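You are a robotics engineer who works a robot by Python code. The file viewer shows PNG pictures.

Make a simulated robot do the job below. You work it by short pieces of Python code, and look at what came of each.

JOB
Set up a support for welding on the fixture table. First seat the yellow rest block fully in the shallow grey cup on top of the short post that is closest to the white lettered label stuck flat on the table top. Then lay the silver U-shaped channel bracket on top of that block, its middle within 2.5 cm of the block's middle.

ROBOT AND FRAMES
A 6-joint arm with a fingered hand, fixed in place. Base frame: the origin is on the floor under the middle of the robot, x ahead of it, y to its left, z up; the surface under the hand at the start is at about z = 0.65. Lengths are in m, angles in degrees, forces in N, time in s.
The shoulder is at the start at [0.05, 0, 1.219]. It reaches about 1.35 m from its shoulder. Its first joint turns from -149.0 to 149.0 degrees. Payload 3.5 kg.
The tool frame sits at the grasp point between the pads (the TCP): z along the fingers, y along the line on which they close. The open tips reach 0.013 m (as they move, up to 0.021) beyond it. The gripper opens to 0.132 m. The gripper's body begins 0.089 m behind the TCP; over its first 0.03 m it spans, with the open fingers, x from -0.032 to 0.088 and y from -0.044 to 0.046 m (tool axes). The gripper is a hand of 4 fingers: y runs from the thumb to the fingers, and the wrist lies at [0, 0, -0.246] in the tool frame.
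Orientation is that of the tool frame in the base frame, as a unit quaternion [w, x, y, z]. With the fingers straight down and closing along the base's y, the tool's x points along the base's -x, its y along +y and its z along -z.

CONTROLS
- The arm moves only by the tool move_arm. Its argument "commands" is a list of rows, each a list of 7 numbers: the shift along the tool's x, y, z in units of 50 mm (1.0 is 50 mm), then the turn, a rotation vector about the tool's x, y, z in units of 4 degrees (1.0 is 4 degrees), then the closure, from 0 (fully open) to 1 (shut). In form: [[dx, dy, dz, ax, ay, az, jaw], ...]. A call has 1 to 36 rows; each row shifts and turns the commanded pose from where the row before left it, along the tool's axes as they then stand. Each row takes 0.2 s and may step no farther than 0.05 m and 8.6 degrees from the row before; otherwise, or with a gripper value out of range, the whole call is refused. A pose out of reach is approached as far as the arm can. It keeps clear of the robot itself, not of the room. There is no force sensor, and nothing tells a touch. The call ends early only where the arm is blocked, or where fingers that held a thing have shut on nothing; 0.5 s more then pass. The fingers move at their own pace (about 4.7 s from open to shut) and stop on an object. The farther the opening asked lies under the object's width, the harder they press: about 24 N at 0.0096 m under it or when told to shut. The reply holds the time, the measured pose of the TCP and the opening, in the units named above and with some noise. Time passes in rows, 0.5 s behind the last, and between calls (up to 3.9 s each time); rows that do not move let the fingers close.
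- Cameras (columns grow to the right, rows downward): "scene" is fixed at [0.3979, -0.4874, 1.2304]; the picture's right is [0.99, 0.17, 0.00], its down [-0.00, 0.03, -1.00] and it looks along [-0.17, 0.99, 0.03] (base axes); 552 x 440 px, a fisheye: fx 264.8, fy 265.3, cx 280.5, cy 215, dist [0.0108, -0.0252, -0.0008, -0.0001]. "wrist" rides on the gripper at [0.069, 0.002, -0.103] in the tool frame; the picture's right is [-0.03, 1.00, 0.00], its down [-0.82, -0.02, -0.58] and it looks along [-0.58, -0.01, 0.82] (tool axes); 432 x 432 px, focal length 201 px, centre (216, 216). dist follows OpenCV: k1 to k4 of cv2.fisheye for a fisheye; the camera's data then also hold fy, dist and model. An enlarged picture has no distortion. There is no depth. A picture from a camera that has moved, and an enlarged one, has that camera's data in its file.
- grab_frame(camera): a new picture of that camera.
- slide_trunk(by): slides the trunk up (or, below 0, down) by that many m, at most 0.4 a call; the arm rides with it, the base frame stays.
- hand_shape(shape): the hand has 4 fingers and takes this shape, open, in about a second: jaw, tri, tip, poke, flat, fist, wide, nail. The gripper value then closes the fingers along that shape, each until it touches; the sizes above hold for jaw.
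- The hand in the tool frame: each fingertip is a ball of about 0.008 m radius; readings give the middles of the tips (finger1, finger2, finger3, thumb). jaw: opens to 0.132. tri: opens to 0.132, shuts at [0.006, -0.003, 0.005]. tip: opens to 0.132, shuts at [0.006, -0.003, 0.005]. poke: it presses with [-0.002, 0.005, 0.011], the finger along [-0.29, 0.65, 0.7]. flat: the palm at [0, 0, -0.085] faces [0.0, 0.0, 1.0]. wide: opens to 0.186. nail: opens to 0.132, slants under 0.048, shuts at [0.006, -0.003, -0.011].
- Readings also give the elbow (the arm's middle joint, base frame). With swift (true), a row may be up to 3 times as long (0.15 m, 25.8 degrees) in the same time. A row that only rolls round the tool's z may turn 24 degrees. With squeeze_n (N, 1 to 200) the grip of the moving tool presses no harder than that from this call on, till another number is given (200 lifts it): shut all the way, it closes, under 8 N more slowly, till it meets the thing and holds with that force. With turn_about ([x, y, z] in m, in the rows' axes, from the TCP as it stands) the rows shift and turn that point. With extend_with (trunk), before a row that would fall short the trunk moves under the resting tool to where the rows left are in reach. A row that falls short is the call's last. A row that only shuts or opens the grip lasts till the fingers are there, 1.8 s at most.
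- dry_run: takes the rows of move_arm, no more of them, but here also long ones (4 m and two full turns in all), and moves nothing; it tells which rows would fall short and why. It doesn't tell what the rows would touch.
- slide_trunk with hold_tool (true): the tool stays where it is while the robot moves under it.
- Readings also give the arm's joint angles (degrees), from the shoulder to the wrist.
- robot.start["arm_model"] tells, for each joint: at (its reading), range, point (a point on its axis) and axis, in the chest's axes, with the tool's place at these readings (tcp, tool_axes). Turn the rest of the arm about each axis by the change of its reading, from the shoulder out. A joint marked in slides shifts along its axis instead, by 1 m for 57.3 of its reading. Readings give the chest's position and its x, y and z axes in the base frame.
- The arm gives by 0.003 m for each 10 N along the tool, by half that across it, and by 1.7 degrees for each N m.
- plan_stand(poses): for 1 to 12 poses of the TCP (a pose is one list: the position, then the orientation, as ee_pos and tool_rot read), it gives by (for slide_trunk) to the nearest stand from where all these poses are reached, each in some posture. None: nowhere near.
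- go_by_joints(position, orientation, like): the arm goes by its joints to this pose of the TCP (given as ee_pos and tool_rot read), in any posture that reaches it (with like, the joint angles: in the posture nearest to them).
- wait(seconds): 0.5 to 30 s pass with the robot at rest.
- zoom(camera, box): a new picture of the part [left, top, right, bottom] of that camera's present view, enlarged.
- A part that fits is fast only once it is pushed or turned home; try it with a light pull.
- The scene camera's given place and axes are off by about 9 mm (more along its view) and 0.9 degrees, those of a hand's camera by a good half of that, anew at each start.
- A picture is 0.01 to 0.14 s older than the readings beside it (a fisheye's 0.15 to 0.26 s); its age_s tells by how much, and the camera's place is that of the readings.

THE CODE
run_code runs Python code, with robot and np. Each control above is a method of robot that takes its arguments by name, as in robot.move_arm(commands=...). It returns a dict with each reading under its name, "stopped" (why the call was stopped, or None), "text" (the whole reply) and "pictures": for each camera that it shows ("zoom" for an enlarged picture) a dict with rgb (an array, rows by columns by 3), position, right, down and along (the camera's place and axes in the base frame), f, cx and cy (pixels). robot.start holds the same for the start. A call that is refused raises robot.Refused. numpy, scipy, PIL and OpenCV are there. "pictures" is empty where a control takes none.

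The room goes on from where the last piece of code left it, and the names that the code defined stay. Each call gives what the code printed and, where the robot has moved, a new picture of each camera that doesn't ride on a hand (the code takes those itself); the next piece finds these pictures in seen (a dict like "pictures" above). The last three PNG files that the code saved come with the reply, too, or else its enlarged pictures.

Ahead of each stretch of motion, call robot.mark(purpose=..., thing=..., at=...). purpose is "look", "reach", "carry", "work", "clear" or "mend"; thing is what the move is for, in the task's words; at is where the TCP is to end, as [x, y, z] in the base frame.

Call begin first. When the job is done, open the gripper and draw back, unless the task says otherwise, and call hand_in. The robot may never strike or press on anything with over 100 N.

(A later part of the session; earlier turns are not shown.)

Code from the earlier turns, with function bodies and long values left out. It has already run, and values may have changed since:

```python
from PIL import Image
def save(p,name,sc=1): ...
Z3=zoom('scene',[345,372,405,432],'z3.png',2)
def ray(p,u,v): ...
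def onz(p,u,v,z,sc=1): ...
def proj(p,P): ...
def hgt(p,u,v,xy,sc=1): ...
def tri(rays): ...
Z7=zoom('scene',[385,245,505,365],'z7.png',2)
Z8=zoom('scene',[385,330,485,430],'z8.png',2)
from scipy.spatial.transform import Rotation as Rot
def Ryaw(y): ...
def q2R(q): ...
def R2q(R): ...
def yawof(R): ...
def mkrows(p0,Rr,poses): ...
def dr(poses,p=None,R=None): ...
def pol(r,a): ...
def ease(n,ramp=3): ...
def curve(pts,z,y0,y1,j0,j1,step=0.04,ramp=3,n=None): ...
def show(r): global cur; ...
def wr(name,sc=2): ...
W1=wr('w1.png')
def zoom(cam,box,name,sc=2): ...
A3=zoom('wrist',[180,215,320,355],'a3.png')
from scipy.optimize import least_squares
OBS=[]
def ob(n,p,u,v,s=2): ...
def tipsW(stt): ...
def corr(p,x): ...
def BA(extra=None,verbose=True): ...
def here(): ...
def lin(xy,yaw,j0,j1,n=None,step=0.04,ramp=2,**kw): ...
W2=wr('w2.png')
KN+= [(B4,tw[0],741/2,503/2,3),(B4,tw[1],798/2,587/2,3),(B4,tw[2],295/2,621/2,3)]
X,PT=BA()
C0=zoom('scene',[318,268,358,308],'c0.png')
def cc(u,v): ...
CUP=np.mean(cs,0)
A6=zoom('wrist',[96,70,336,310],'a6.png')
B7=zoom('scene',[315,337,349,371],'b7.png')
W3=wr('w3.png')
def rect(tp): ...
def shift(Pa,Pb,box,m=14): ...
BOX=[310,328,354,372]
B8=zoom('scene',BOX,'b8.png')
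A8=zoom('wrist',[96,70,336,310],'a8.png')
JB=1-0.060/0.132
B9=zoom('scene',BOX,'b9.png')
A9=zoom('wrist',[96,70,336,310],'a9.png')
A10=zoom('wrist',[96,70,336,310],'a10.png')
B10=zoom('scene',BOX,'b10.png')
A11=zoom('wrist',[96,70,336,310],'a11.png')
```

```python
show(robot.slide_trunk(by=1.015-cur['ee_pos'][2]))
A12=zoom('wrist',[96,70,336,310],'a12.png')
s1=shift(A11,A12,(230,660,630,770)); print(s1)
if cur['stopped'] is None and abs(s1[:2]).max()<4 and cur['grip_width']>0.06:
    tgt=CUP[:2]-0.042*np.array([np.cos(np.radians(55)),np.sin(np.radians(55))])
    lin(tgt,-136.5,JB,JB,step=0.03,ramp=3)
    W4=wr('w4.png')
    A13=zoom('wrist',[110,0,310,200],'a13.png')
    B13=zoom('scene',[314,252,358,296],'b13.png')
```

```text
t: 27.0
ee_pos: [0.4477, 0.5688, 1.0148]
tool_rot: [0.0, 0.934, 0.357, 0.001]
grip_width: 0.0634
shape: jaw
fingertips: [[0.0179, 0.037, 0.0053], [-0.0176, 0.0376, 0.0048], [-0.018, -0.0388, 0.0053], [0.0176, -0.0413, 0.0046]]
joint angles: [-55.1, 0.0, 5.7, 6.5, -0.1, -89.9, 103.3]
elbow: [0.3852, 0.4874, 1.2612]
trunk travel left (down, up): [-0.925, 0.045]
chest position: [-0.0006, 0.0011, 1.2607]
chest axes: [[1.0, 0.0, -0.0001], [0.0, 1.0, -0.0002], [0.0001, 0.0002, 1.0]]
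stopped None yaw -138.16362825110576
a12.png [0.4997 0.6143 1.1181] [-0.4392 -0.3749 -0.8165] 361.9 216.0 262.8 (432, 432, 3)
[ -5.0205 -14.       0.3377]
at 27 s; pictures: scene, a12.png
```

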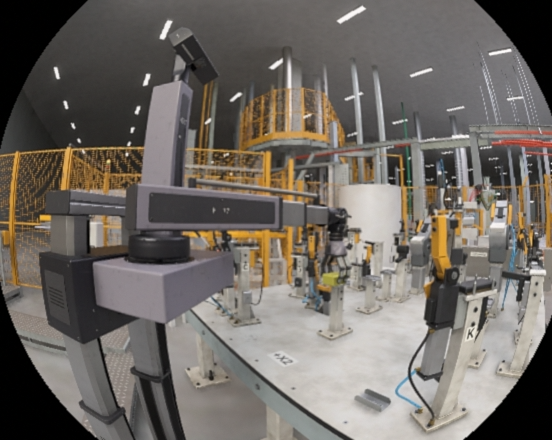

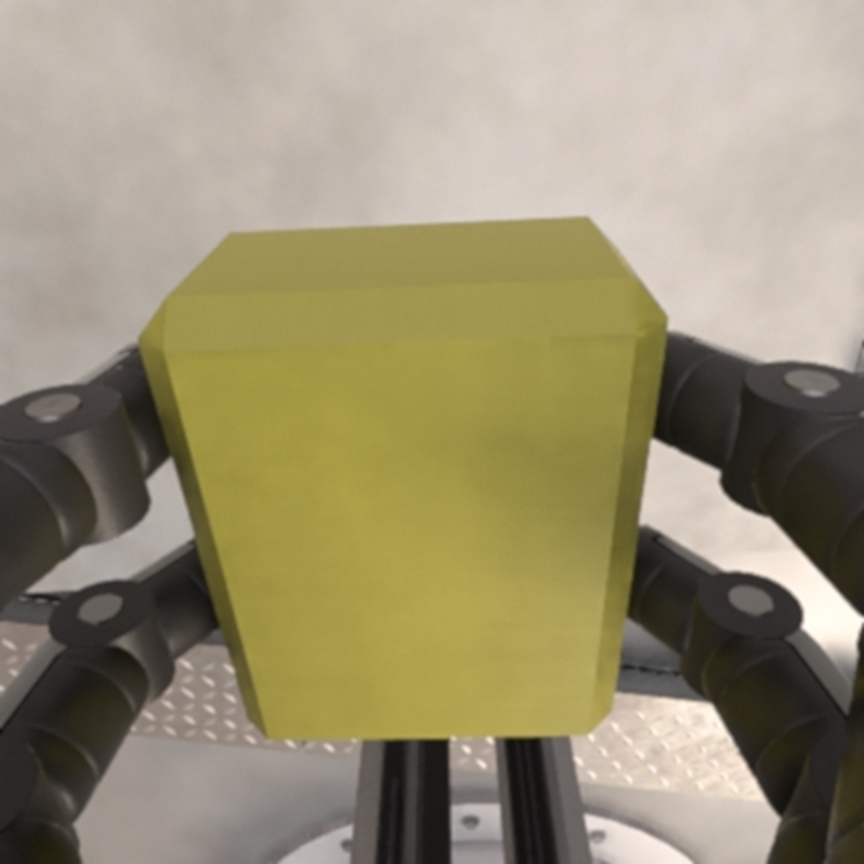

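```python
a12=corr(A12,X); a8=corr(A8,X)
rect([onz(a8,*q,0.6911,2) for q in [(203,349),(683,341),(606,740),(284,741)]])
zt=A12['position'][2]-(A9['position'][2]+0.001-0.6911)
bc=rect([onz(a12,*q,zt,2) for q in [(165,353),(636,334),(588,734),(269,740)]])
tgt=CUP[:2]-0.042*np.array([np.cos(np.radians(55)),np.sin(np.radians(55))])
lin(tgt,-136.0,JB,JB,step=0.03,ramp=3)
W4=wr('w4.png')
A13=zoom('wrist',[110,0,310,200],'a13.png')
B13=zoom('scene',[314,252,358,296],'b13.png')
```

```text
[[0.4573 0.6109 0.6911]
 [0.4956 0.5678 0.6911]
 [0.4398 0.5184 0.6911]
 [0.4017 0.562  0.6911]] ctr [0.4486 0.5648 0.6911] len [0.0741 0.0577 0.0746 0.058 ] ang [  41.3  -48.3 -138.4  131.2]
[[0.4523 0.6158 1.0294]
 [0.4915 0.5739 1.0294]
 [0.4372 0.5225 1.0294]
 [0.3979 0.5651 1.0294]] ctr [0.4447 0.5693 1.0294] len [0.0743 0.0573 0.0748 0.0579] ang [  43.   -46.9 -136.6  132.6]
t: 29.8
ee_pos: [0.4495, 0.8087, 1.0139]
tool_rot: [0.0, 0.927, 0.374, 0.0]
grip_width: 0.0634
shape: jaw
fingertips: [[0.0179, 0.037, 0.0053], [-0.0176, 0.0376, 0.0048], [-0.018, -0.0388, 0.0053], [0.0176, -0.0413, 0.0046]]
joint angles: [-63.8, 0.0, 11.7, 12.5, 0.0, -90.0, 109.9]
elbow: [0.4055, 0.7171, 1.2644]
joints allow a turn about the tool's z of: [60.0, -280.0]
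trunk travel left (down, up): [-0.925, 0.045]
chest position: [-0.0006, 0.0011, 1.2604]
chest axes: [[1.0, 0.0, -0.0001], [0.0, 1.0, -0.0002], [0.0001, 0.0002, 1.0]]
stopped None yaw -136.056579216952
w4.png [0.5009 0.8557 1.1183] [-0.4238 -0.3911 -0.817 ] [ 0.6764 -0.7365  0.0017]
a13.png [0.5009 0.8557 1.1183] [-0.4238 -0.3911 -0.817 ] 434.3 229.0 466.6 (432, 432, 3)
b13.png [ 0.3979 -0.4874  1.2304] [-0.1669  0.9856  0.0281] 2059.2 -176.1 -204.0 (552, 552, 3)
at 30 s; pictures: scene, w4.png, a13.png, b13.png
```

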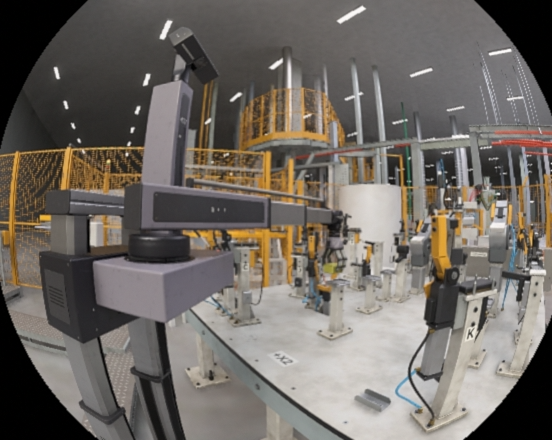

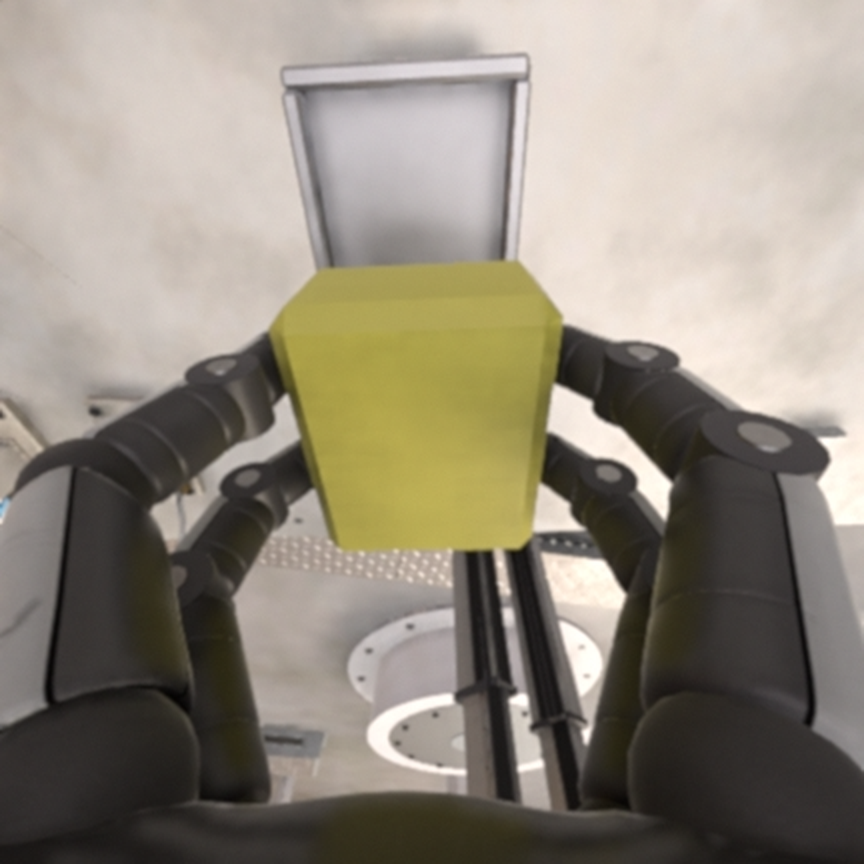

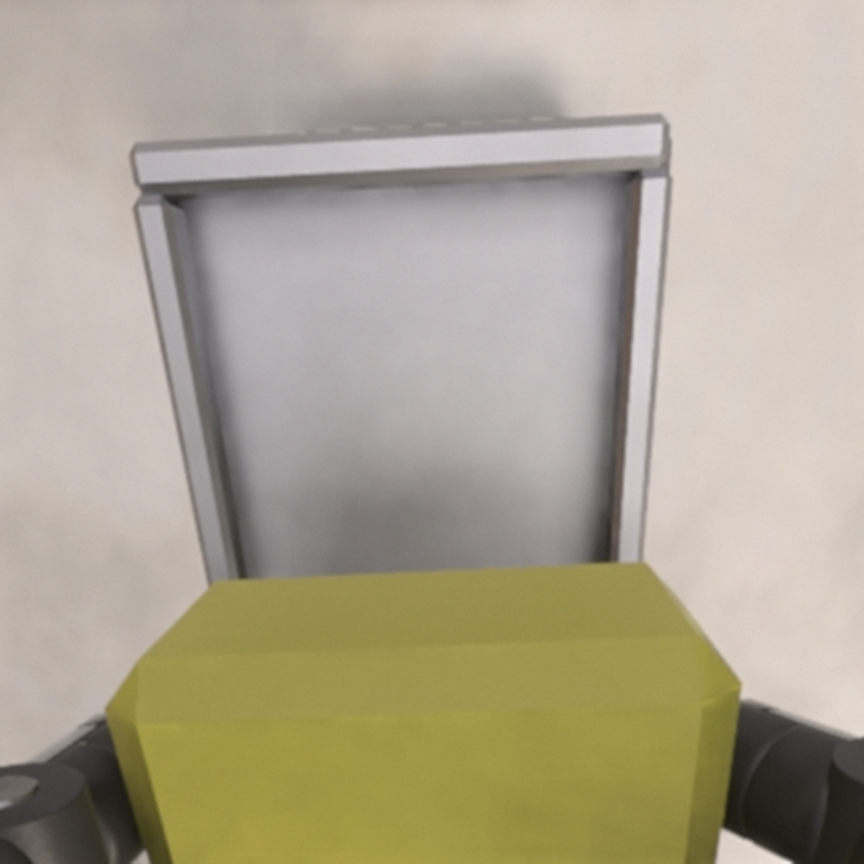

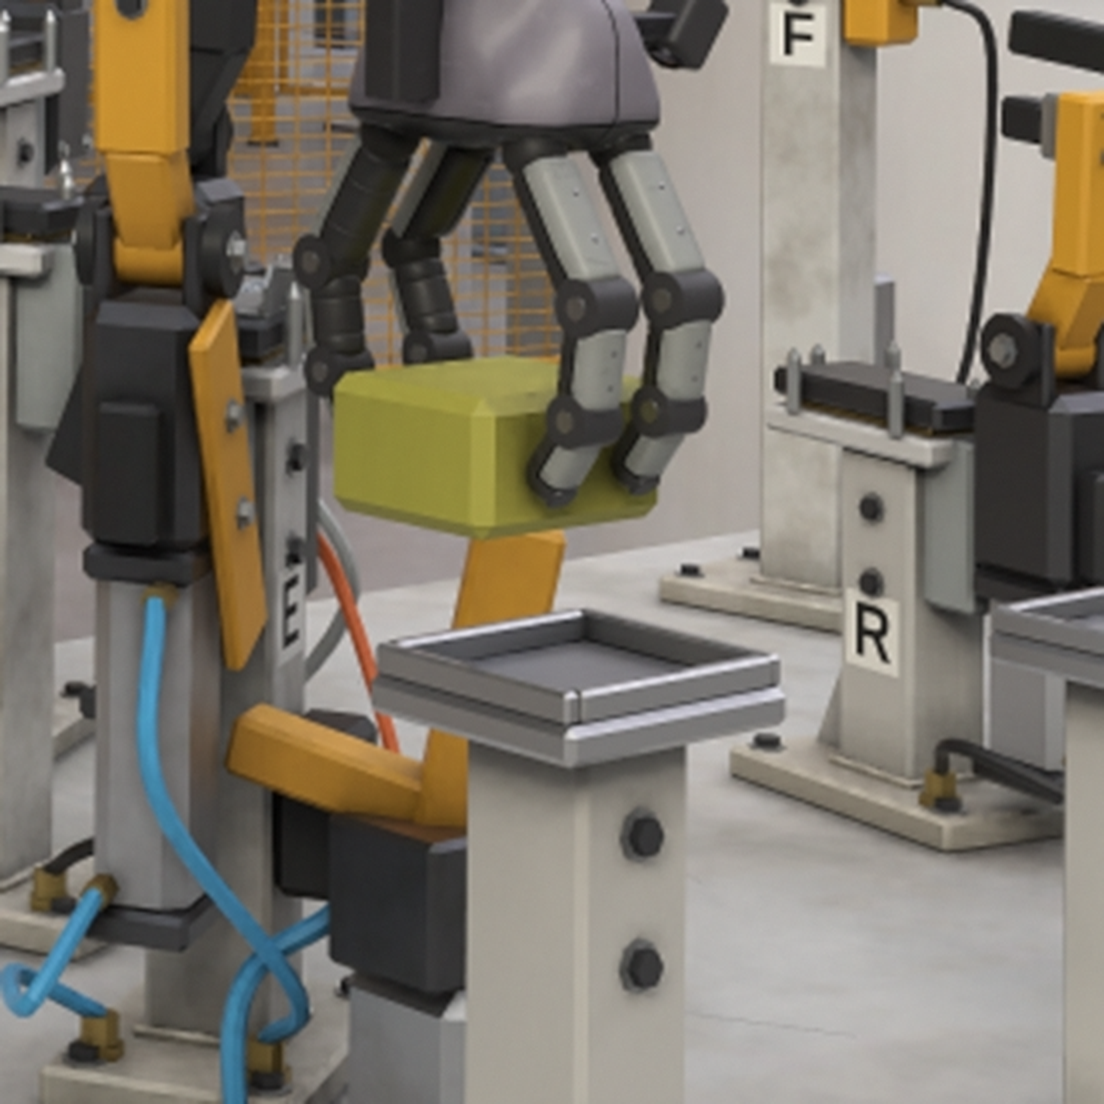

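```python
A14=zoom('wrist',[96,70,336,310],'a14.png')
for n,b in zip(['d1','d2','d3','d4'],[(327,430),(541,352),(702,454),(487,539)]): ob(n,B7,*b,2)
ob('d1',A6,222,335);ob('d2',A6,492,202)
for n,b in zip(['d2','d3','d4','d1'],[(203,349),(683,341),(606,740),(284,741)]): ob(n,A8,*b,2)
for n,b in zip(['h2','h3','h4','h1'],[(165,353),(636,334),(588,734),(269,740)]): ob(n,A14,*b,2)
ob('h1',B13,346,374,3);ob('h2',B13,514,357,4);ob('h4',B13,482,397,2)
ob('c_far',A13,131,143,3); ob('c_right',A13,667,113,3)
for n,q in zip(['c_left','c_near','c_right','c_far'],[(105,260),(683,415),(1320,295),(728,150)]): ob(n,C0,*(2*np.array(cc(*q))),2)
ob('t_l3',W3,171,324,2);ob('t_l4',W3,84,386,2)
def BA(extra=None,verbose=True,only=None):
    names=sorted({o[0] for o in OBS}); stops=sorted({o[1]['state']['t'] for o in OBS if o[1]['cam']=='wrist'})
    P0=[]
    for n in names:
        rs=[ray(o[1],o[2],o[3]) for o in OBS if o[0]==n]
        if np.ptp([r[0] for r in rs],axis=0).max()>0.02: P0.append(tri(rs)[0])
        else: P0.append(rs[0][0]+rs[0][1]*({'c':0.94,'h':1.03}.get(n[0],0.65)-rs[0][0][2])/rs[0][1][2])
    N=13+3*len(names)
    x0=np.r_[X[:13],np.ravel(P0),np.zeros(6*len(stops))]
    sg=np.r_[.005,.005,.009,[np.radians(.55)]*3,.003,.003,.005,[np.radians(.33)]*3]
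    def res(x):
        P=dict(zip(names,x[13:N].reshape(-1,3))); O=dict(zip(stops,x[N:].reshape(-1,6))); r=list(x[:12]/sg); C={}
        def c(p):
            if id(p) not in C:
                q=corr(p,x)
                if p['cam']=='wrist':
                    o=O[p['state']['t']]; q['position']=q['position']+o[:3]; Rr=Rot.from_rotvec(o[3:]).as_matrix()
                    for k in('right','down','along'): q[k]=Rr@q[k]
                C[id(p)]=q
            return C[id(p)]
        for n,p,u,v,s in OBS: r+=list((proj(c(p),P[n])-[u,v])/s)
        for p,Q,u,v,s in KN: r+=list((proj(c(p),Q)-[u,v])/s)
        for n in names:
            if n.startswith('t_'): r.append((P[n][2]-x[12])/0.0005)
        for o in O.values(): r+=list(o/np.r_[.0007,.0007,.001,.001,.001,.001])
        if extra: r+=list(extra(P,x))
        return np.array(r)
    sol=least_squares(res,x0,x_scale=0.01,loss='soft_l1',f_scale=2,max_nfev=60)
    x=sol.x; P=dict(zip(names,x[13:N].reshape(-1,3)))
    sd=np.sqrt(np.diag(np.linalg.pinv(sol.jac.T@sol.jac)))
    print('scene',x[:3],np.degrees(x[3:6]),'wrist',x[6:9],np.degrees(x[9:12]),'T',x[12],sd[12],'cost',sol.cost,len(sol.fun)-len(x))
    for i,n in enumerate(names):
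        if only is None or n[0] in only: print(n,P[n],sd[13+3*i:16+3*i])
    print(dict(zip(stops,x[N:].reshape(-1,6)[:,:3])))
    rr=sol.fun[12:12+2*len(OBS)].reshape(-1,2)
    print('big',[(OBS[i][0],OBS[i][1]['cam'],rr[i]) for i in range(len(OBS)) if abs(rr[i]).max()>2])
    return x,P
def extra(P,x):
    r=[]
    def rc(a,b,c,d,flat):
        r.extend((a+c-b-d)/0.0002); r.append((np.linalg.norm(a-c)-np.linalg.norm(b-d))/0.0002)
        if flat: r.extend([(a[2]-b[2])/0.0002,(a[2]-d[2])/0.0002])
        return np.array([np.linalg.norm(a-b),np.linalg.norm(a-d)])
    db=rc(*[P['b%d'%i] for i in(1,2,3,4)],1); dd=rc(*[P['d%d'%i] for i in(1,2,3,4)],1); dh=rc(*[P['h%d'%i] for i in(1,2,3,4)],0)
    r.extend((db-dd)/0.0002); r.extend((db-dh)/0.0002); r.append((P['b1'][2]-P['d1'][2])/0.0002)
    rc(P['c_left'],P['c_far'],P['c_right'],P['c_near'],1)
    return r
X,PT=BA(extra,only='')
rect([PT['d%d'%i] for i in(1,2,3,4)])
hb=rect([PT['h%d'%i] for i in(1,2,3,4)]); cu=rect([PT[n] for n in ['c_left','c_far','c_right','c_near']]); print(cu-hb)
```

```text
a14.png [0.5009 0.8557 1.1183] [-0.4238 -0.3911 -0.817 ] 361.9 216.0 262.8 (432, 432, 3)
Traceback (most recent call last):
  File "code22", line 58, in <module>
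    X,PT=BA(extra,only='')
         ~~^^^^^^^^^^^^^^^
  File "code22", line 12, in BA
    names=sorted({o[0] for o in OBS}); stops=sorted({o[1]['state']['t'] for o in OBS if o[1]['cam']=='wrist'})
                                                                                        ~~~~^^^^^^^
KeyError: 'cam'
at 30 s; pictures: a14.png
```

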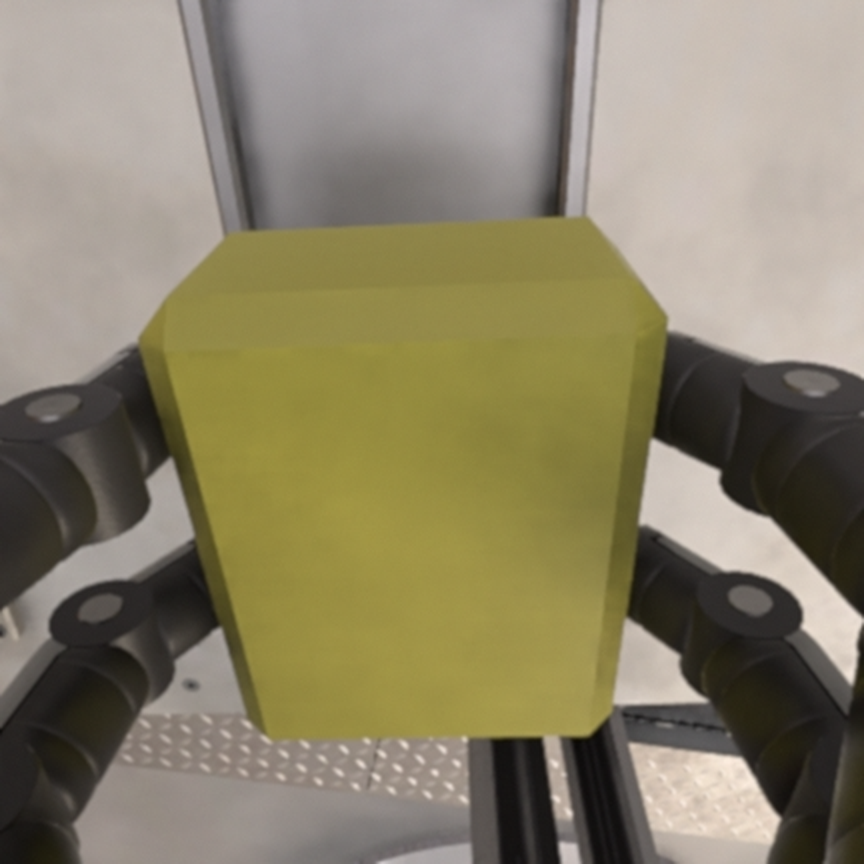

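```python
for p in (W2,W3,W4): p['cam']='wrist'
X,PT=BA(extra,only='')
rect([PT['d%d'%i] for i in(1,2,3,4)])
hb=rect([PT['h%d'%i] for i in(1,2,3,4)]); cu=rect([PT[n] for n in ['c_left','c_far','c_right','c_near']]); print(cu-hb)
a13=corr(A13,X)
for a,b in [((163,205),(233,578)),((639,180),(617,560)),((136,183),(662,157))]:
    A,B=onz(a13,*a,cu[2],2),onz(a13,*b,cu[2],2); print(A,B,np.degrees(np.arctan2(*(A-B)[[1,0]])))
```

```text
scene [ 0.0036 -0.0054 -0.0005] [-0.1022 -0.0959 -0.7246] wrist [0.0002 0.0003 0.0053] [-0.3543  0.018  -0.4514] T 0.6501278961325561 0.0009367760075691598 cost 19.012116041835444 104
{0.0: array([-0.0002, -0.0001,  0.0001]), 6.2: array([ 0.0003, -0.0006,  0.0002]), 10.6: array([0.0002, 0.0004, 0.0014]), 14.9: array([-0.0003,  0.0005, -0.0006]), 20.2: array([-0.0004, -0.0002, -0.0011]), 29.8: array([-0.0001,  0.    ,  0.    ])}
big []
[[0.4017 0.5616 0.6925]
 [0.4556 0.6095 0.6926]
 [0.4928 0.5677 0.6927]
 [0.4389 0.5198 0.6926]] ctr [0.4472 0.5646 0.6926] len [0.056  0.0721 0.0559 0.0721] ang [ 131.6   41.6  -48.4 -138.4]
[[0.4016 0.8026 1.032 ]
 [0.4521 0.854  1.0316]
 [0.492  0.8149 1.0322]
 [0.4415 0.7635 1.0326]] ctr [0.4468 0.8088 1.0321] len [0.0559 0.0721 0.0559 0.0721] ang [ 135.5   45.5  -44.5 -134.5]
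[[0.4118 0.8336 0.943 ]
 [0.48   0.9027 0.943 ]
 [0.5361 0.8474 0.943 ]
 [0.4679 0.7783 0.943 ]] ctr [0.4739 0.8405 0.943 ] len [0.0788 0.0971 0.0788 0.0971] ang [ 135.4   45.4  -44.6 -134.6]
[ 0.0271  0.0317 -0.0891]
[0.4775 0.8953 0.943 ] [0.4399 0.8569 0.943 ] 45.61009286022729
[0.5285 0.8448 0.943 ] [0.491  0.8066 0.943 ] 45.50925310375188
[0.477  0.8996 0.943 ] [0.5325 0.8443 0.943 ] 135.06151395119332
at 30 s; pictures: none, as the robot has not moved
```

```python
p,_=here()
robot.mark(purpose='carry',thing='yellow rest block',at=[float(p[0]+0.0271),float(p[1]+0.0317),0.957])
lin(p[:2]+[0.0271,0.0317],-136.15,JB,JB,step=0.02,ramp=2)
show(robot.slide_trunk(by=-0.040))
A15=zoom('wrist',[110,40,310,240],'a15.png')
B15=zoom('scene',[318,262,358,302],'b15.png')
def crop(p,box,name,k=3):
    l,t,r,b=[v//2 for v in box]; Image.fromarray(p['rgb']).crop((l,t,r,b)).resize(((r-l)*2*k,(b-t)*2*k),Image.BICUBIC).save(name)
crop(B15,(300,380,780,720),'b15c.png')
```

```text
t: 31.3
ee_pos: [0.4769, 0.8417, 1.0164]
tool_rot: [0.0, 0.927, 0.374, 0.0]
grip_width: 0.0634
shape: jaw
fingertips: [[0.0179, 0.037, 0.0053], [-0.0176, 0.0376, 0.0048], [-0.018, -0.0388, 0.0053], [0.0176, -0.0413, 0.0046]]
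joint angles: [-63.1, 0.0, 12.9, 13.6, 0.0, -90.0, 109.2]
elbow: [0.4305, 0.7515, 1.2614]
joints allow a turn about the tool's z of: [60.0, -280.0]
trunk travel left (down, up): [-0.925, 0.045]
chest position: [-0.0006, 0.0011, 1.2611]
chest axes: [[1.0, 0.0, -0.0001], [0.0, 1.0, -0.0001], [0.0001, 0.0001, 1.0]]
stopped None yaw -136.056579216952
t: 32.4
ee_pos: [0.476, 0.8416, 0.9749]
tool_rot: [0.0, 0.927, 0.374, 0.0]
grip_width: 0.0634
shape: jaw
fingertips: [[0.0179, 0.037, 0.0053], [-0.0176, 0.0376, 0.0048], [-0.018, -0.0388, 0.0053], [0.0176, -0.0413, 0.0046]]
joint angles: [-63.1, 0.0, 12.9, 13.6, 0.0, -89.9, 109.2]
elbow: [0.4301, 0.7521, 1.2226]
trunk travel left (down, up): [-0.885, 0.085]
chest position: [0.0005, -0.0005, 1.2211]
chest axes: [[1.0, 0.0, -0.0001], [0.0, 1.0, -0.0002], [0.0001, 0.0002, 1.0]]
stopped None yaw -136.056579216952
a15.png [0.5281 0.8891 1.0794] [-0.4251 -0.3889 -0.8174] 434.3 229.0 380.2 (432, 432, 3)
b15.png [ 0.3979 -0.4874  1.2304] [-0.1669  0.9856  0.0281] 2059.2 -194.2 -270.5 (552, 552, 3)
at 32 s; pictures: scene, a15.png, b15.png, b15c.png
```

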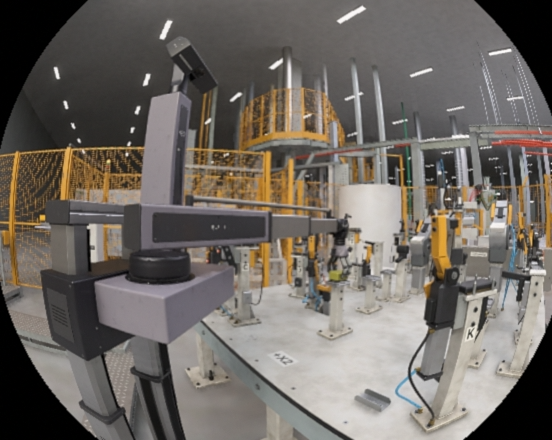

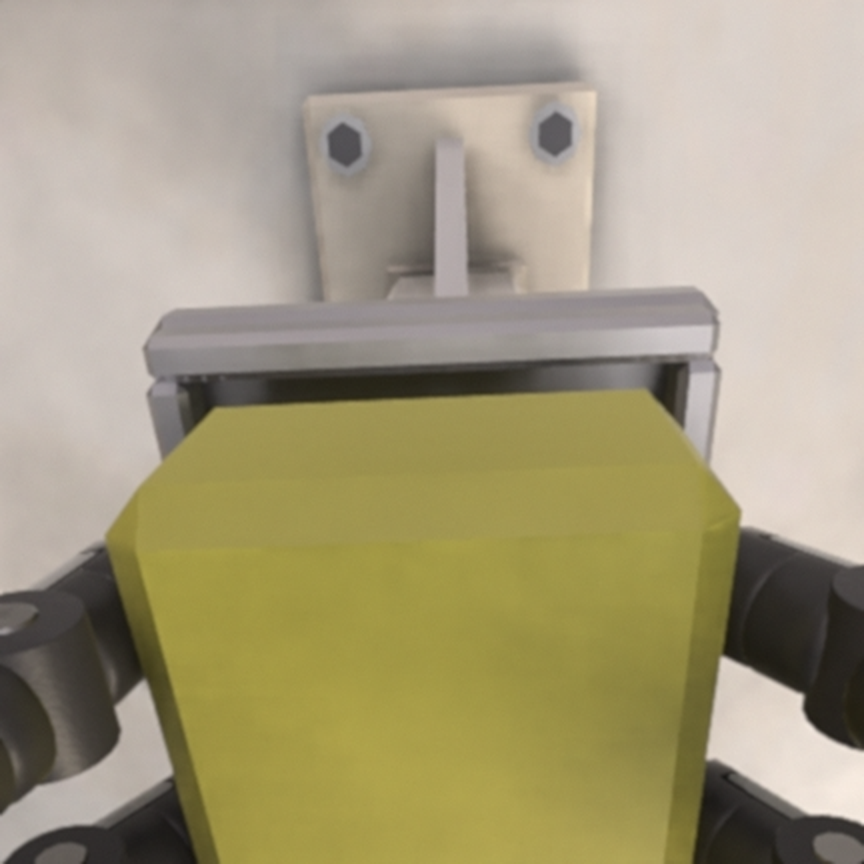

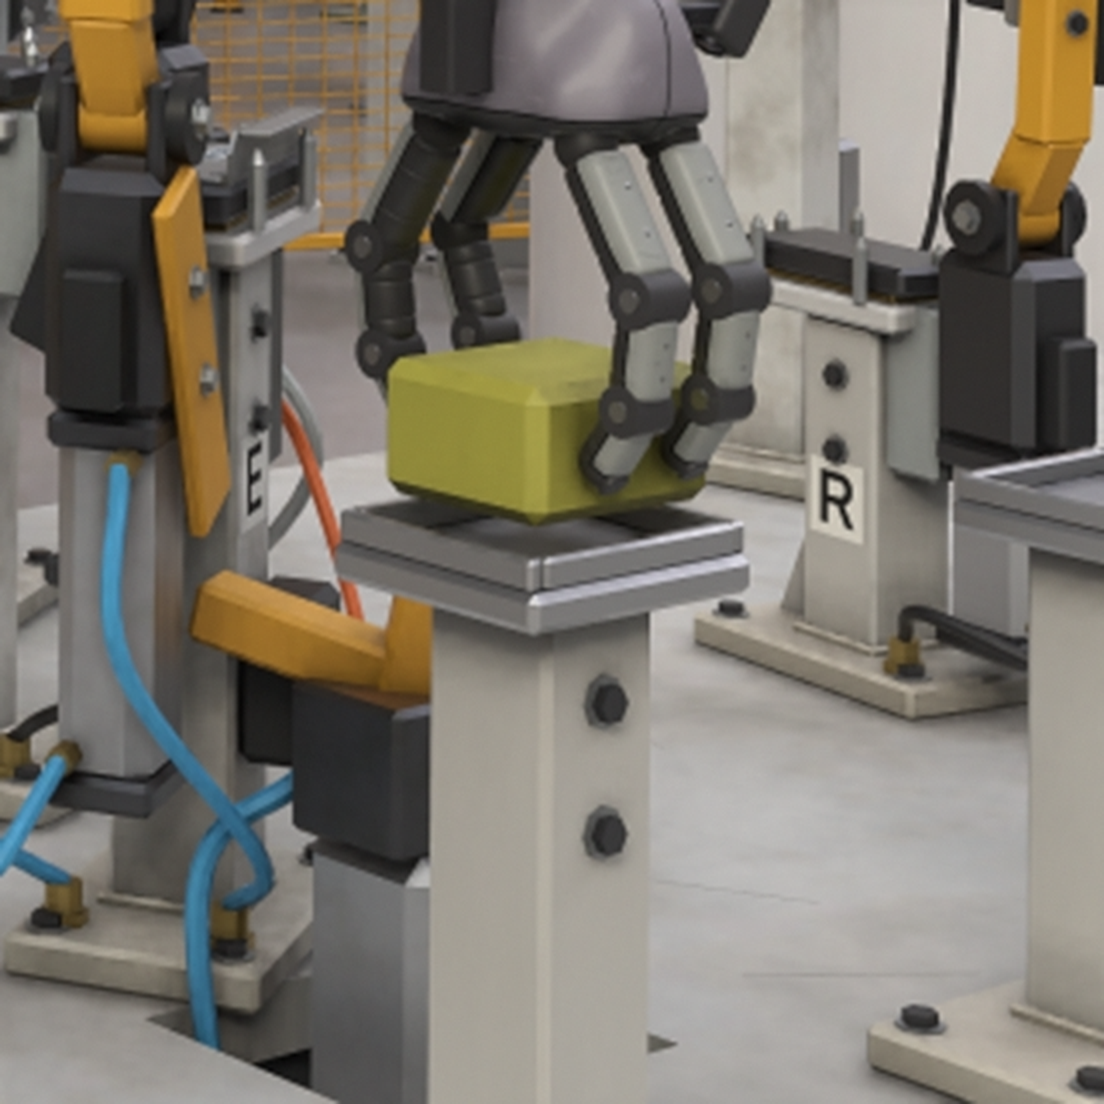

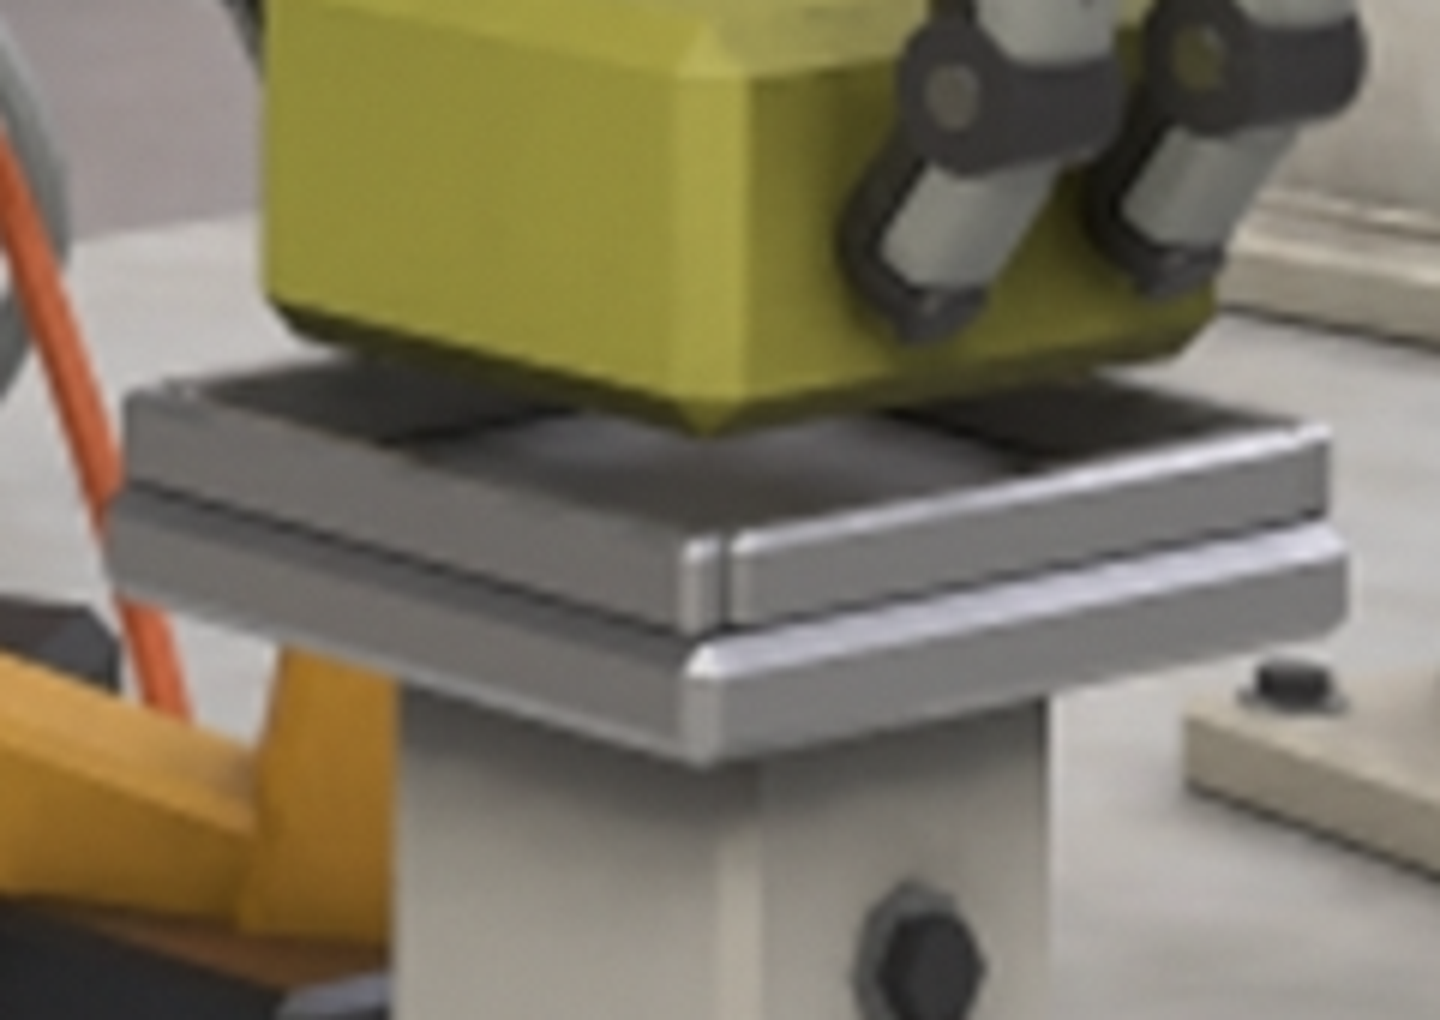

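```python
a15=corr(A15,X); b15=corr(B15,X)
e1=np.array([np.cos(np.radians(45.4)),np.sin(np.radians(45.4)),0]); e2=np.array([e1[1],-e1[0],0])
def loc(P): return np.round([(P-cu)@e1*1000,(P-cu)@e2*1000,(P[2]-cu[2])*1000],1)
dz=A15['position'][2]-A14['position'][2]; ztop=hb[2]+dz; print('ztop',ztop)
print('block low edge',loc(onz(a15,216,408,ztop-0.0375,2)),loc(onz(a15,646,390,ztop-0.0375,2)))
print('block up edge',loc(onz(a15,142,484,ztop-0.005,2)),loc(onz(a15,700,463,ztop-0.005,2)), 'sides',loc(onz(a15,107,537,ztop-0.005,2)),loc(onz(a15,741,511,ztop-0.005,2)))
print('cup inner',loc(onz(a15,186,377,cu[2]-.001,2)),loc(onz(a15,682,358,cu[2]-.001,2)),'outer',loc(onz(a15,144,347,cu[2]-.001,2)),loc(onz(a15,720,318,cu[2]-.001,2)))
print('cup inner A13',loc(onz(a13,170,196,cu[2]-.001,2)),loc(onz(a13,634,172,cu[2]-.001,2)))
print('scene h4',loc(hgt(b15,536,390,PT['h4']+A15['position']-A14['position'],2)),loc(PT['h4']+A15['position']-A14['position']))
```

```text
ztop 0.9931869036594632
block low edge [ 42.2 -29.1  12.7] [42.  27.1 12.7]
block up edge [ 42.7 -28.9  45.2] [42.4 26.8 45.2] sides [ 37.3 -34.   45.2] [37.3 31.5 45.2]
cup inner [ 43.4 -36.4  -1. ] [42.9 34.4 -1. ] outer [ 47.6 -41.4  -1. ] [47.8 39.1 -1. ]
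cup inner A13 [ 42.6 -34.9  -1. ] [42.4 35.2 -1. ]
scene h4 [-34.2  27.5  47.3] [-34.7  26.9  50.7]
at 32 s; pictures: none, as the robot has not moved
```

```python
show(robot.move_arm(commands=[[-0.0015/0.05,0,0,0,0,0,JB]]))
A16=zoom('wrist',[110,40,310,240],'a16.png')
print(shift(A15,A16,(130,300,740,385)))
show(robot.slide_trunk(by=-0.0165))
A17=zoom('wrist',[110,40,310,240],'a17.png')
B17=zoom('scene',[318,262,358,302],'b17.png')
crop(B17,(300,380,780,720),'b17c.png')
```

```text
t: 32.9
ee_pos: [0.4758, 0.8393, 0.9746]
tool_rot: [0.0, 0.927, 0.374, 0.0]
grip_width: 0.0634
shape: jaw
fingertips: [[0.0179, 0.037, 0.0053], [-0.0176, 0.0376, 0.0048], [-0.018, -0.0388, 0.0053], [0.0176, -0.0413, 0.0046]]
joint angles: [-63.1, 0.0, 12.9, 13.6, 0.0, -89.9, 109.2]
elbow: [0.429, 0.749, 1.2217]
joints allow a turn about the tool's z of: [60.0, -280.0]
trunk travel left (down, up): [-0.885, 0.085]
chest position: [0.0005, -0.0006, 1.2211]
chest axes: [[1.0, 0.0, -0.0001], [0.0, 1.0, -0.0001], [0.0001, 0.0001, 1.0]]
stopped None yaw -136.056579216952
a16.png [0.5271 0.888  1.078 ] [-0.4234 -0.3911 -0.8172] 434.3 229.0 380.2 (432, 432, 3)
[-0.9264 -7.8523  0.9877]
t: 33.8
ee_pos: [0.4768, 0.8405, 0.9572]
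tool_rot: [0.0, 0.927, 0.374, 0.0]
grip_width: 0.0635
shape: jaw
fingertips: [[0.0179, 0.037, 0.0053], [-0.0176, 0.0376, 0.0048], [-0.018, -0.0388, 0.0053], [0.0176, -0.0413, 0.0046]]
joint angles: [-63.1, 0.0, 12.9, 13.6, 0.0, -89.9, 109.2]
elbow: [0.4323, 0.7527, 1.2049]
trunk travel left (down, up): [-0.869, 0.101]
chest position: [0.0004, 0.0003, 1.2047]
chest axes: [[1.0, 0.0, -0.0001], [0.0, 1.0, -0.0003], [0.0001, 0.0003, 1.0]]
stopped None yaw -136.056579216952
a17.png [0.5275 0.8879 1.0616] [-0.4259 -0.3893 -0.8167] 434.3 229.0 380.2 (432, 432, 3)
b17.png [ 0.3979 -0.4874  1.2304] [-0.1669  0.9856  0.0281] 2059.2 -194.2 -270.5 (552, 552, 3)
at 34 s; pictures: scene, a17.png, b17.png, b17c.png
```

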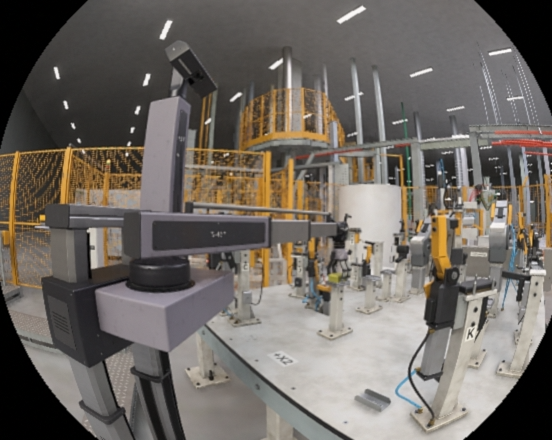

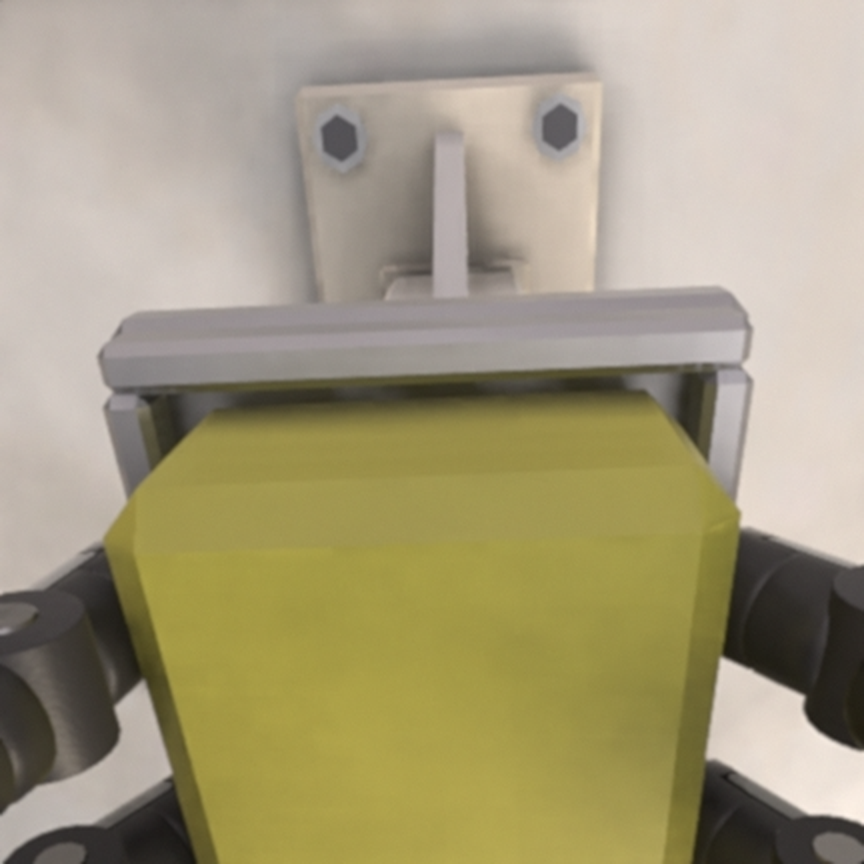

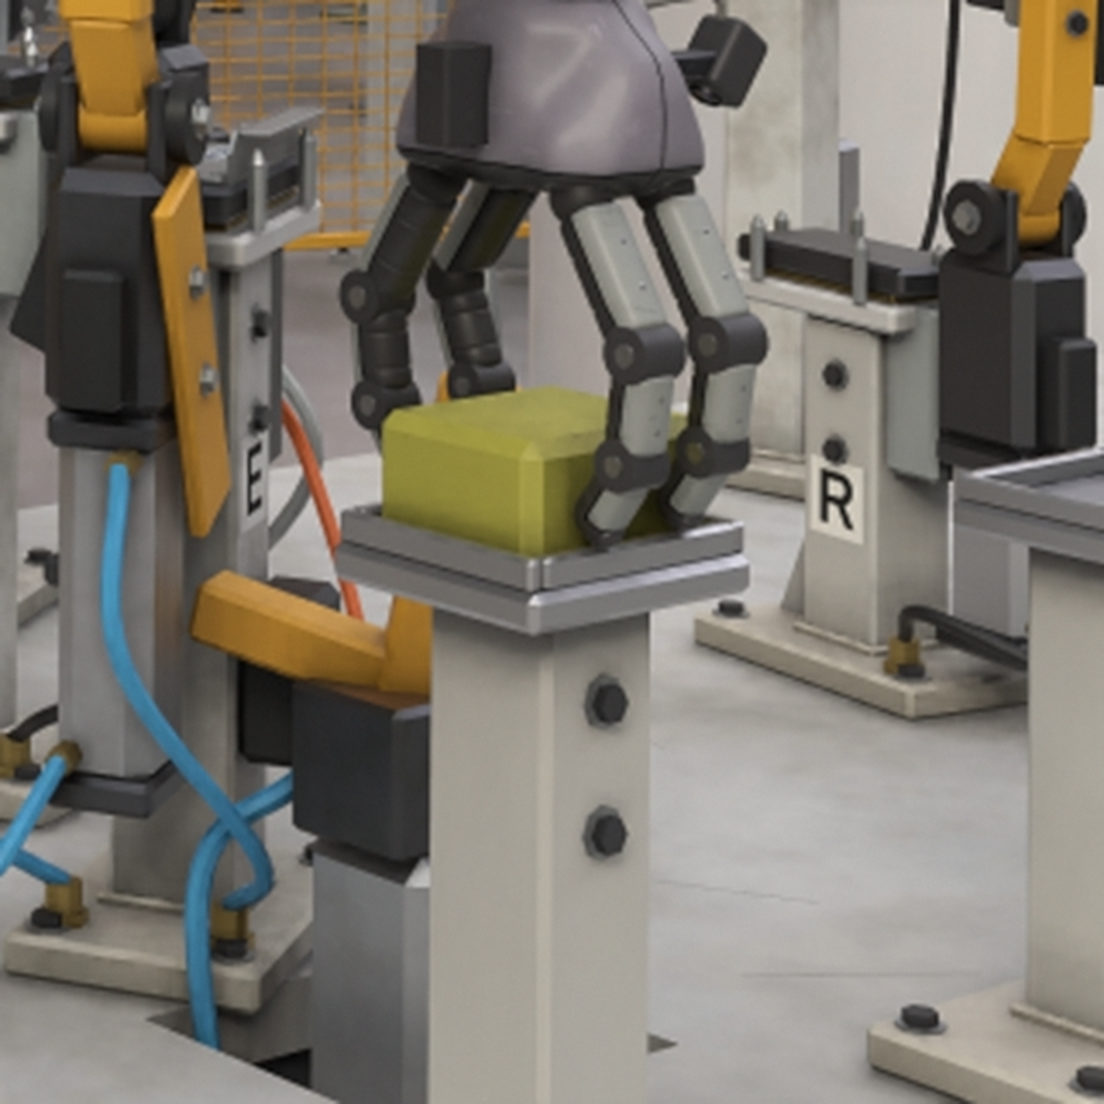

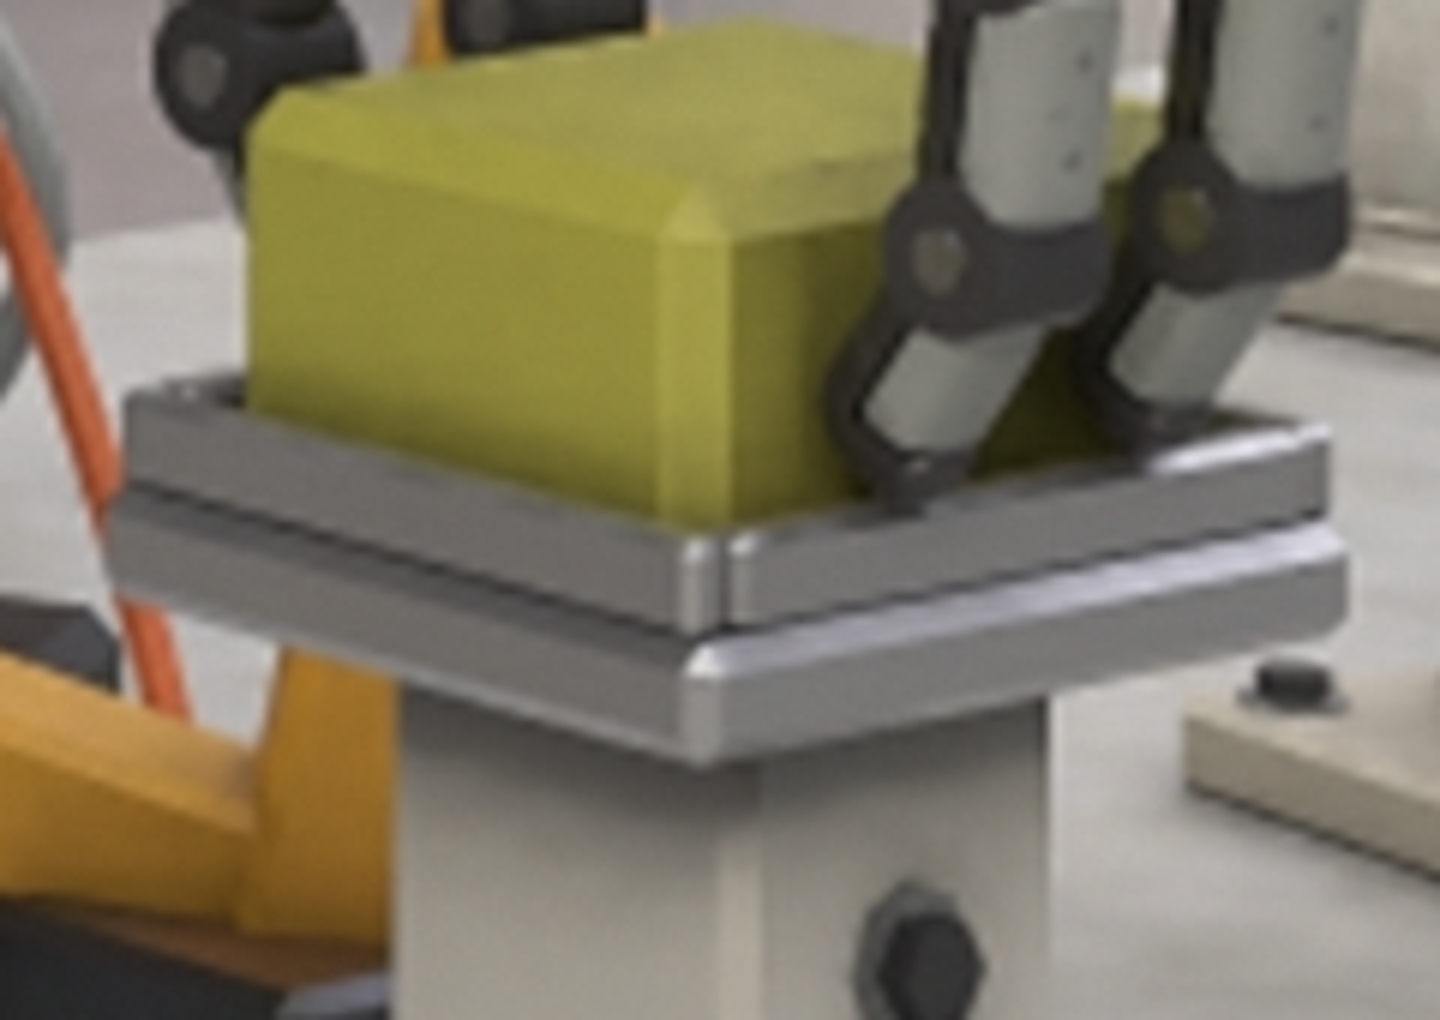

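```python
robot.mark(purpose='clear',thing='yellow rest block',at=[0.476,0.840,1.01])
JO=1-0.084/0.132
show(robot.move_arm(commands=[[0,0,0,0,0,0,JO]]))
show(robot.slide_trunk(by=0.053))
A18=zoom('wrist',[110,40,310,240],'a18.png')
B18=zoom('scene',[318,262,358,302],'b18.png')
print(shift(B17,B18,(380,400,570,500)))
b18=corr(B18,X)
crop(B18,(300,380,780,720),'b18c.png')
z3=corr(Z3,X); T=X[12]
ub=rect([onz(z3,*q,T,2) for q in [(251,366),(572,617),(661,522),(342,291)]])
for h in (0.025,0.028,0.03): rect([onz(z3,*q,T+h,2) for q in [(277,310),(541,508),(630,416),(368,238)]])
# hoses: match curve points between A3 and Z7/Z3
a3=corr(A3,X); z7=corr(Z7,X); w1=corr(W1,X); z8=corr(Z8,X)
def dens(pl,n=30): 
    pl=np.array(pl,float); return np.vstack([np.linspace(pl[i],pl[i+1],n) for i in range(len(pl)-1)])
blueW=dens([(530,574),(515,577),(490,605),(466,637),(459,655),(462,672),(476,690),(493,708)])
blackW=dens([(523,598),(515,625),(495,660),(470,700),(457,725),(456,755),(470,793)])
for nm,W,pic,pl in [('blue',blueW,z3,[(860,115),(790,200),(715,280),(698,335),(730,410),(850,500),(1070,695)]),('black',blackW,z7,[(290,562),(240,660),(213,750),(235,840),(300,950),(400,1085)])]:
    for q in pl:
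        c=[tri([ray(pic,q[0]/2,q[1]/2),ray(w1,w[0]/2,w[1]/2)]) for w in W]; e=np.array([k[1][0] for k in c])
        idx=[i for i in range(len(e)) if e[i]<0.003 and e[i]==e[max(0,i-25):i+25].min()]
        print(nm,q,{tuple(np.round(c[i][0],2)) for i in idx})
```

```text
t: 35.0
ee_pos: [0.4768, 0.8403, 0.9576]
tool_rot: [0.0, 0.927, 0.374, 0.0]
grip_width: 0.0825
shape: jaw
fingertips: [[0.0175, 0.0501, 0.0045], [-0.0171, 0.0501, 0.0058], [-0.0175, -0.0504, 0.0056], [0.0176, -0.0493, 0.0062]]
joint angles: [-63.1, 0.0, 12.9, 13.6, 0.0, -89.9, 109.2]
elbow: [0.4323, 0.7527, 1.2049]
joints allow a turn about the tool's z of: [60.0, -280.0]
trunk travel left (down, up): [-0.869, 0.101]
chest position: [0.0002, -0.0, 1.2047]
chest axes: [[1.0, 0.0, 0.0], [0.0, 1.0, 0.0], [0.0, 0.0, 1.0]]
stopped None yaw -136.056579216952
t: 36.2
ee_pos: [0.4759, 0.8421, 1.0104]
tool_rot: [0.0, 0.927, 0.374, 0.0]
grip_width: 0.0831
shape: jaw
fingertips: [[0.0175, 0.0501, 0.0045], [-0.0177, 0.0503, 0.0051], [-0.0175, -0.0504, 0.0056], [0.0176, -0.0493, 0.0062]]
joint angles: [-63.1, 0.0, 12.9, 13.6, 0.0, -89.9, 109.2]
elbow: [0.4304, 0.7531, 1.2569]
trunk travel left (down, up): [-0.922, 0.048]
chest position: [0.0001, 0.0004, 1.2577]
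chest axes: [[1.0, 0.0, 0.0], [0.0, 1.0, -0.0001], [0.0, 0.0001, 1.0]]
stopped None yaw -136.056579216952
a18.png [0.5274 0.8884 1.1141] [-0.4247 -0.3898 -0.8172] 434.3 229.0 380.2 (432, 432, 3)
b18.png [ 0.3979 -0.4874  1.2304] [-0.1669  0.9856  0.0281] 2059.2 -194.2 -270.5 (552, 552, 3)
[ 0.5148 -0.1961  0.4295]
[[0.5284 0.2615 0.6501]
 [0.6073 0.1857 0.6501]
 [0.6451 0.2241 0.6501]
 [0.566  0.3009 0.6501]] ctr [0.5867 0.2431 0.6501] len [0.0545 0.1094 0.0539 0.1102] ang [-133.7  -43.9   45.5  135.8]
[[0.5356 0.2548 0.6751]
 [0.6005 0.1921 0.6751]
 [0.6387 0.2319 0.6751]
 [0.5732 0.2936 0.6751]] ctr [0.587  0.2431 0.6751] len [0.054  0.0902 0.0551 0.09  ] ang [-134.1  -44.    46.2  136.7]
[[0.5349 0.2508 0.6781]
 [0.5995 0.1885 0.6781]
 [0.6374 0.228  0.6781]
 [0.5722 0.2894 0.6781]] ctr [0.586  0.2392 0.6781] len [0.0537 0.0898 0.0548 0.0895] ang [-134.1  -44.    46.2  136.7]
[[0.5344 0.2481 0.6801]
 [0.5988 0.1861 0.6801]
 [0.6366 0.2255 0.6801]
 [0.5716 0.2866 0.6801]] ctr [0.5853 0.2366 0.6801] len [0.0535 0.0894 0.0546 0.0892] ang [-134.1  -44.    46.2  136.7]
blue (860, 115) {(np.float64(0.65), np.float64(0.1), np.float64(0.86))}
blue (790, 200) {(np.float64(0.63), np.float64(0.1), np.float64(0.84))}
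blue (715, 280) {(np.float64(0.65), np.float64(0.18), np.float64(0.76)), (np.float64(0.61), np.float64(0.1), np.float64(0.82))}
blue (698, 335) {(np.float64(0.62), np.float64(0.13), np.float64(0.78)), (np.float64(0.61), np.float64(0.11), np.float64(0.8))}
blue (730, 410) {(np.float64(0.62), np.float64(0.1), np.float64(0.78)), (np.float64(0.62), np.float64(0.11), np.float64(0.78))}
blue (850, 500) {(np.float64(0.63), np.float64(0.06), np.float64(0.8)), (np.float64(0.67), np.float64(0.15), np.float64(0.73))}
blue (1070, 695) {(np.float64(0.66), np.float64(0.02), np.float64(0.8)), (np.float64(0.72), np.float64(0.15), np.float64(0.69))}
black (290, 562) set()
black (240, 660) {(np.float64(0.63), np.float64(0.06), np.float64(0.94))}
black (213, 750) {(np.float64(0.62), np.float64(0.06), np.float64(0.9))}
black (235, 840) {(np.float64(0.65), np.float64(0.13), np.float64(0.82)), (np.float64(0.62), np.float64(0.05), np.float64(0.87))}
black (300, 950) {(np.float64(0.69), np.float64(0.14), np.float64(0.76)), (np.float64(0.64), np.float64(0.02), np.float64(0.85)), (np.float64(0.64), np.float64(0.03), np.float64(0.85)), (np.float64(0.65), np.float64(0.06), np.float64(0.82))}
black (400, 1085) {(np.float64(0.65), np.float64(-0.03), np.float64(0.84)), (np.float64(0.69), np.float64(0.06), np.float64(0.77)), (np.float64(0.69), np.float64(0.07), np.float64(0.76)), (np.float64(0.69), np.float64(0.05), np.float64(0.77)), (np.float64(0.7), np.float64(0.07), np.float64(0.76)), (np.float64(0.68), np.float64(0.05), np.float64(0.78)), (np.float64(0.69), np.float64(0.05), np.float64(0.78))}
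at 36 s; pictures: scene, a18.png, b18.png, b18c.png
```

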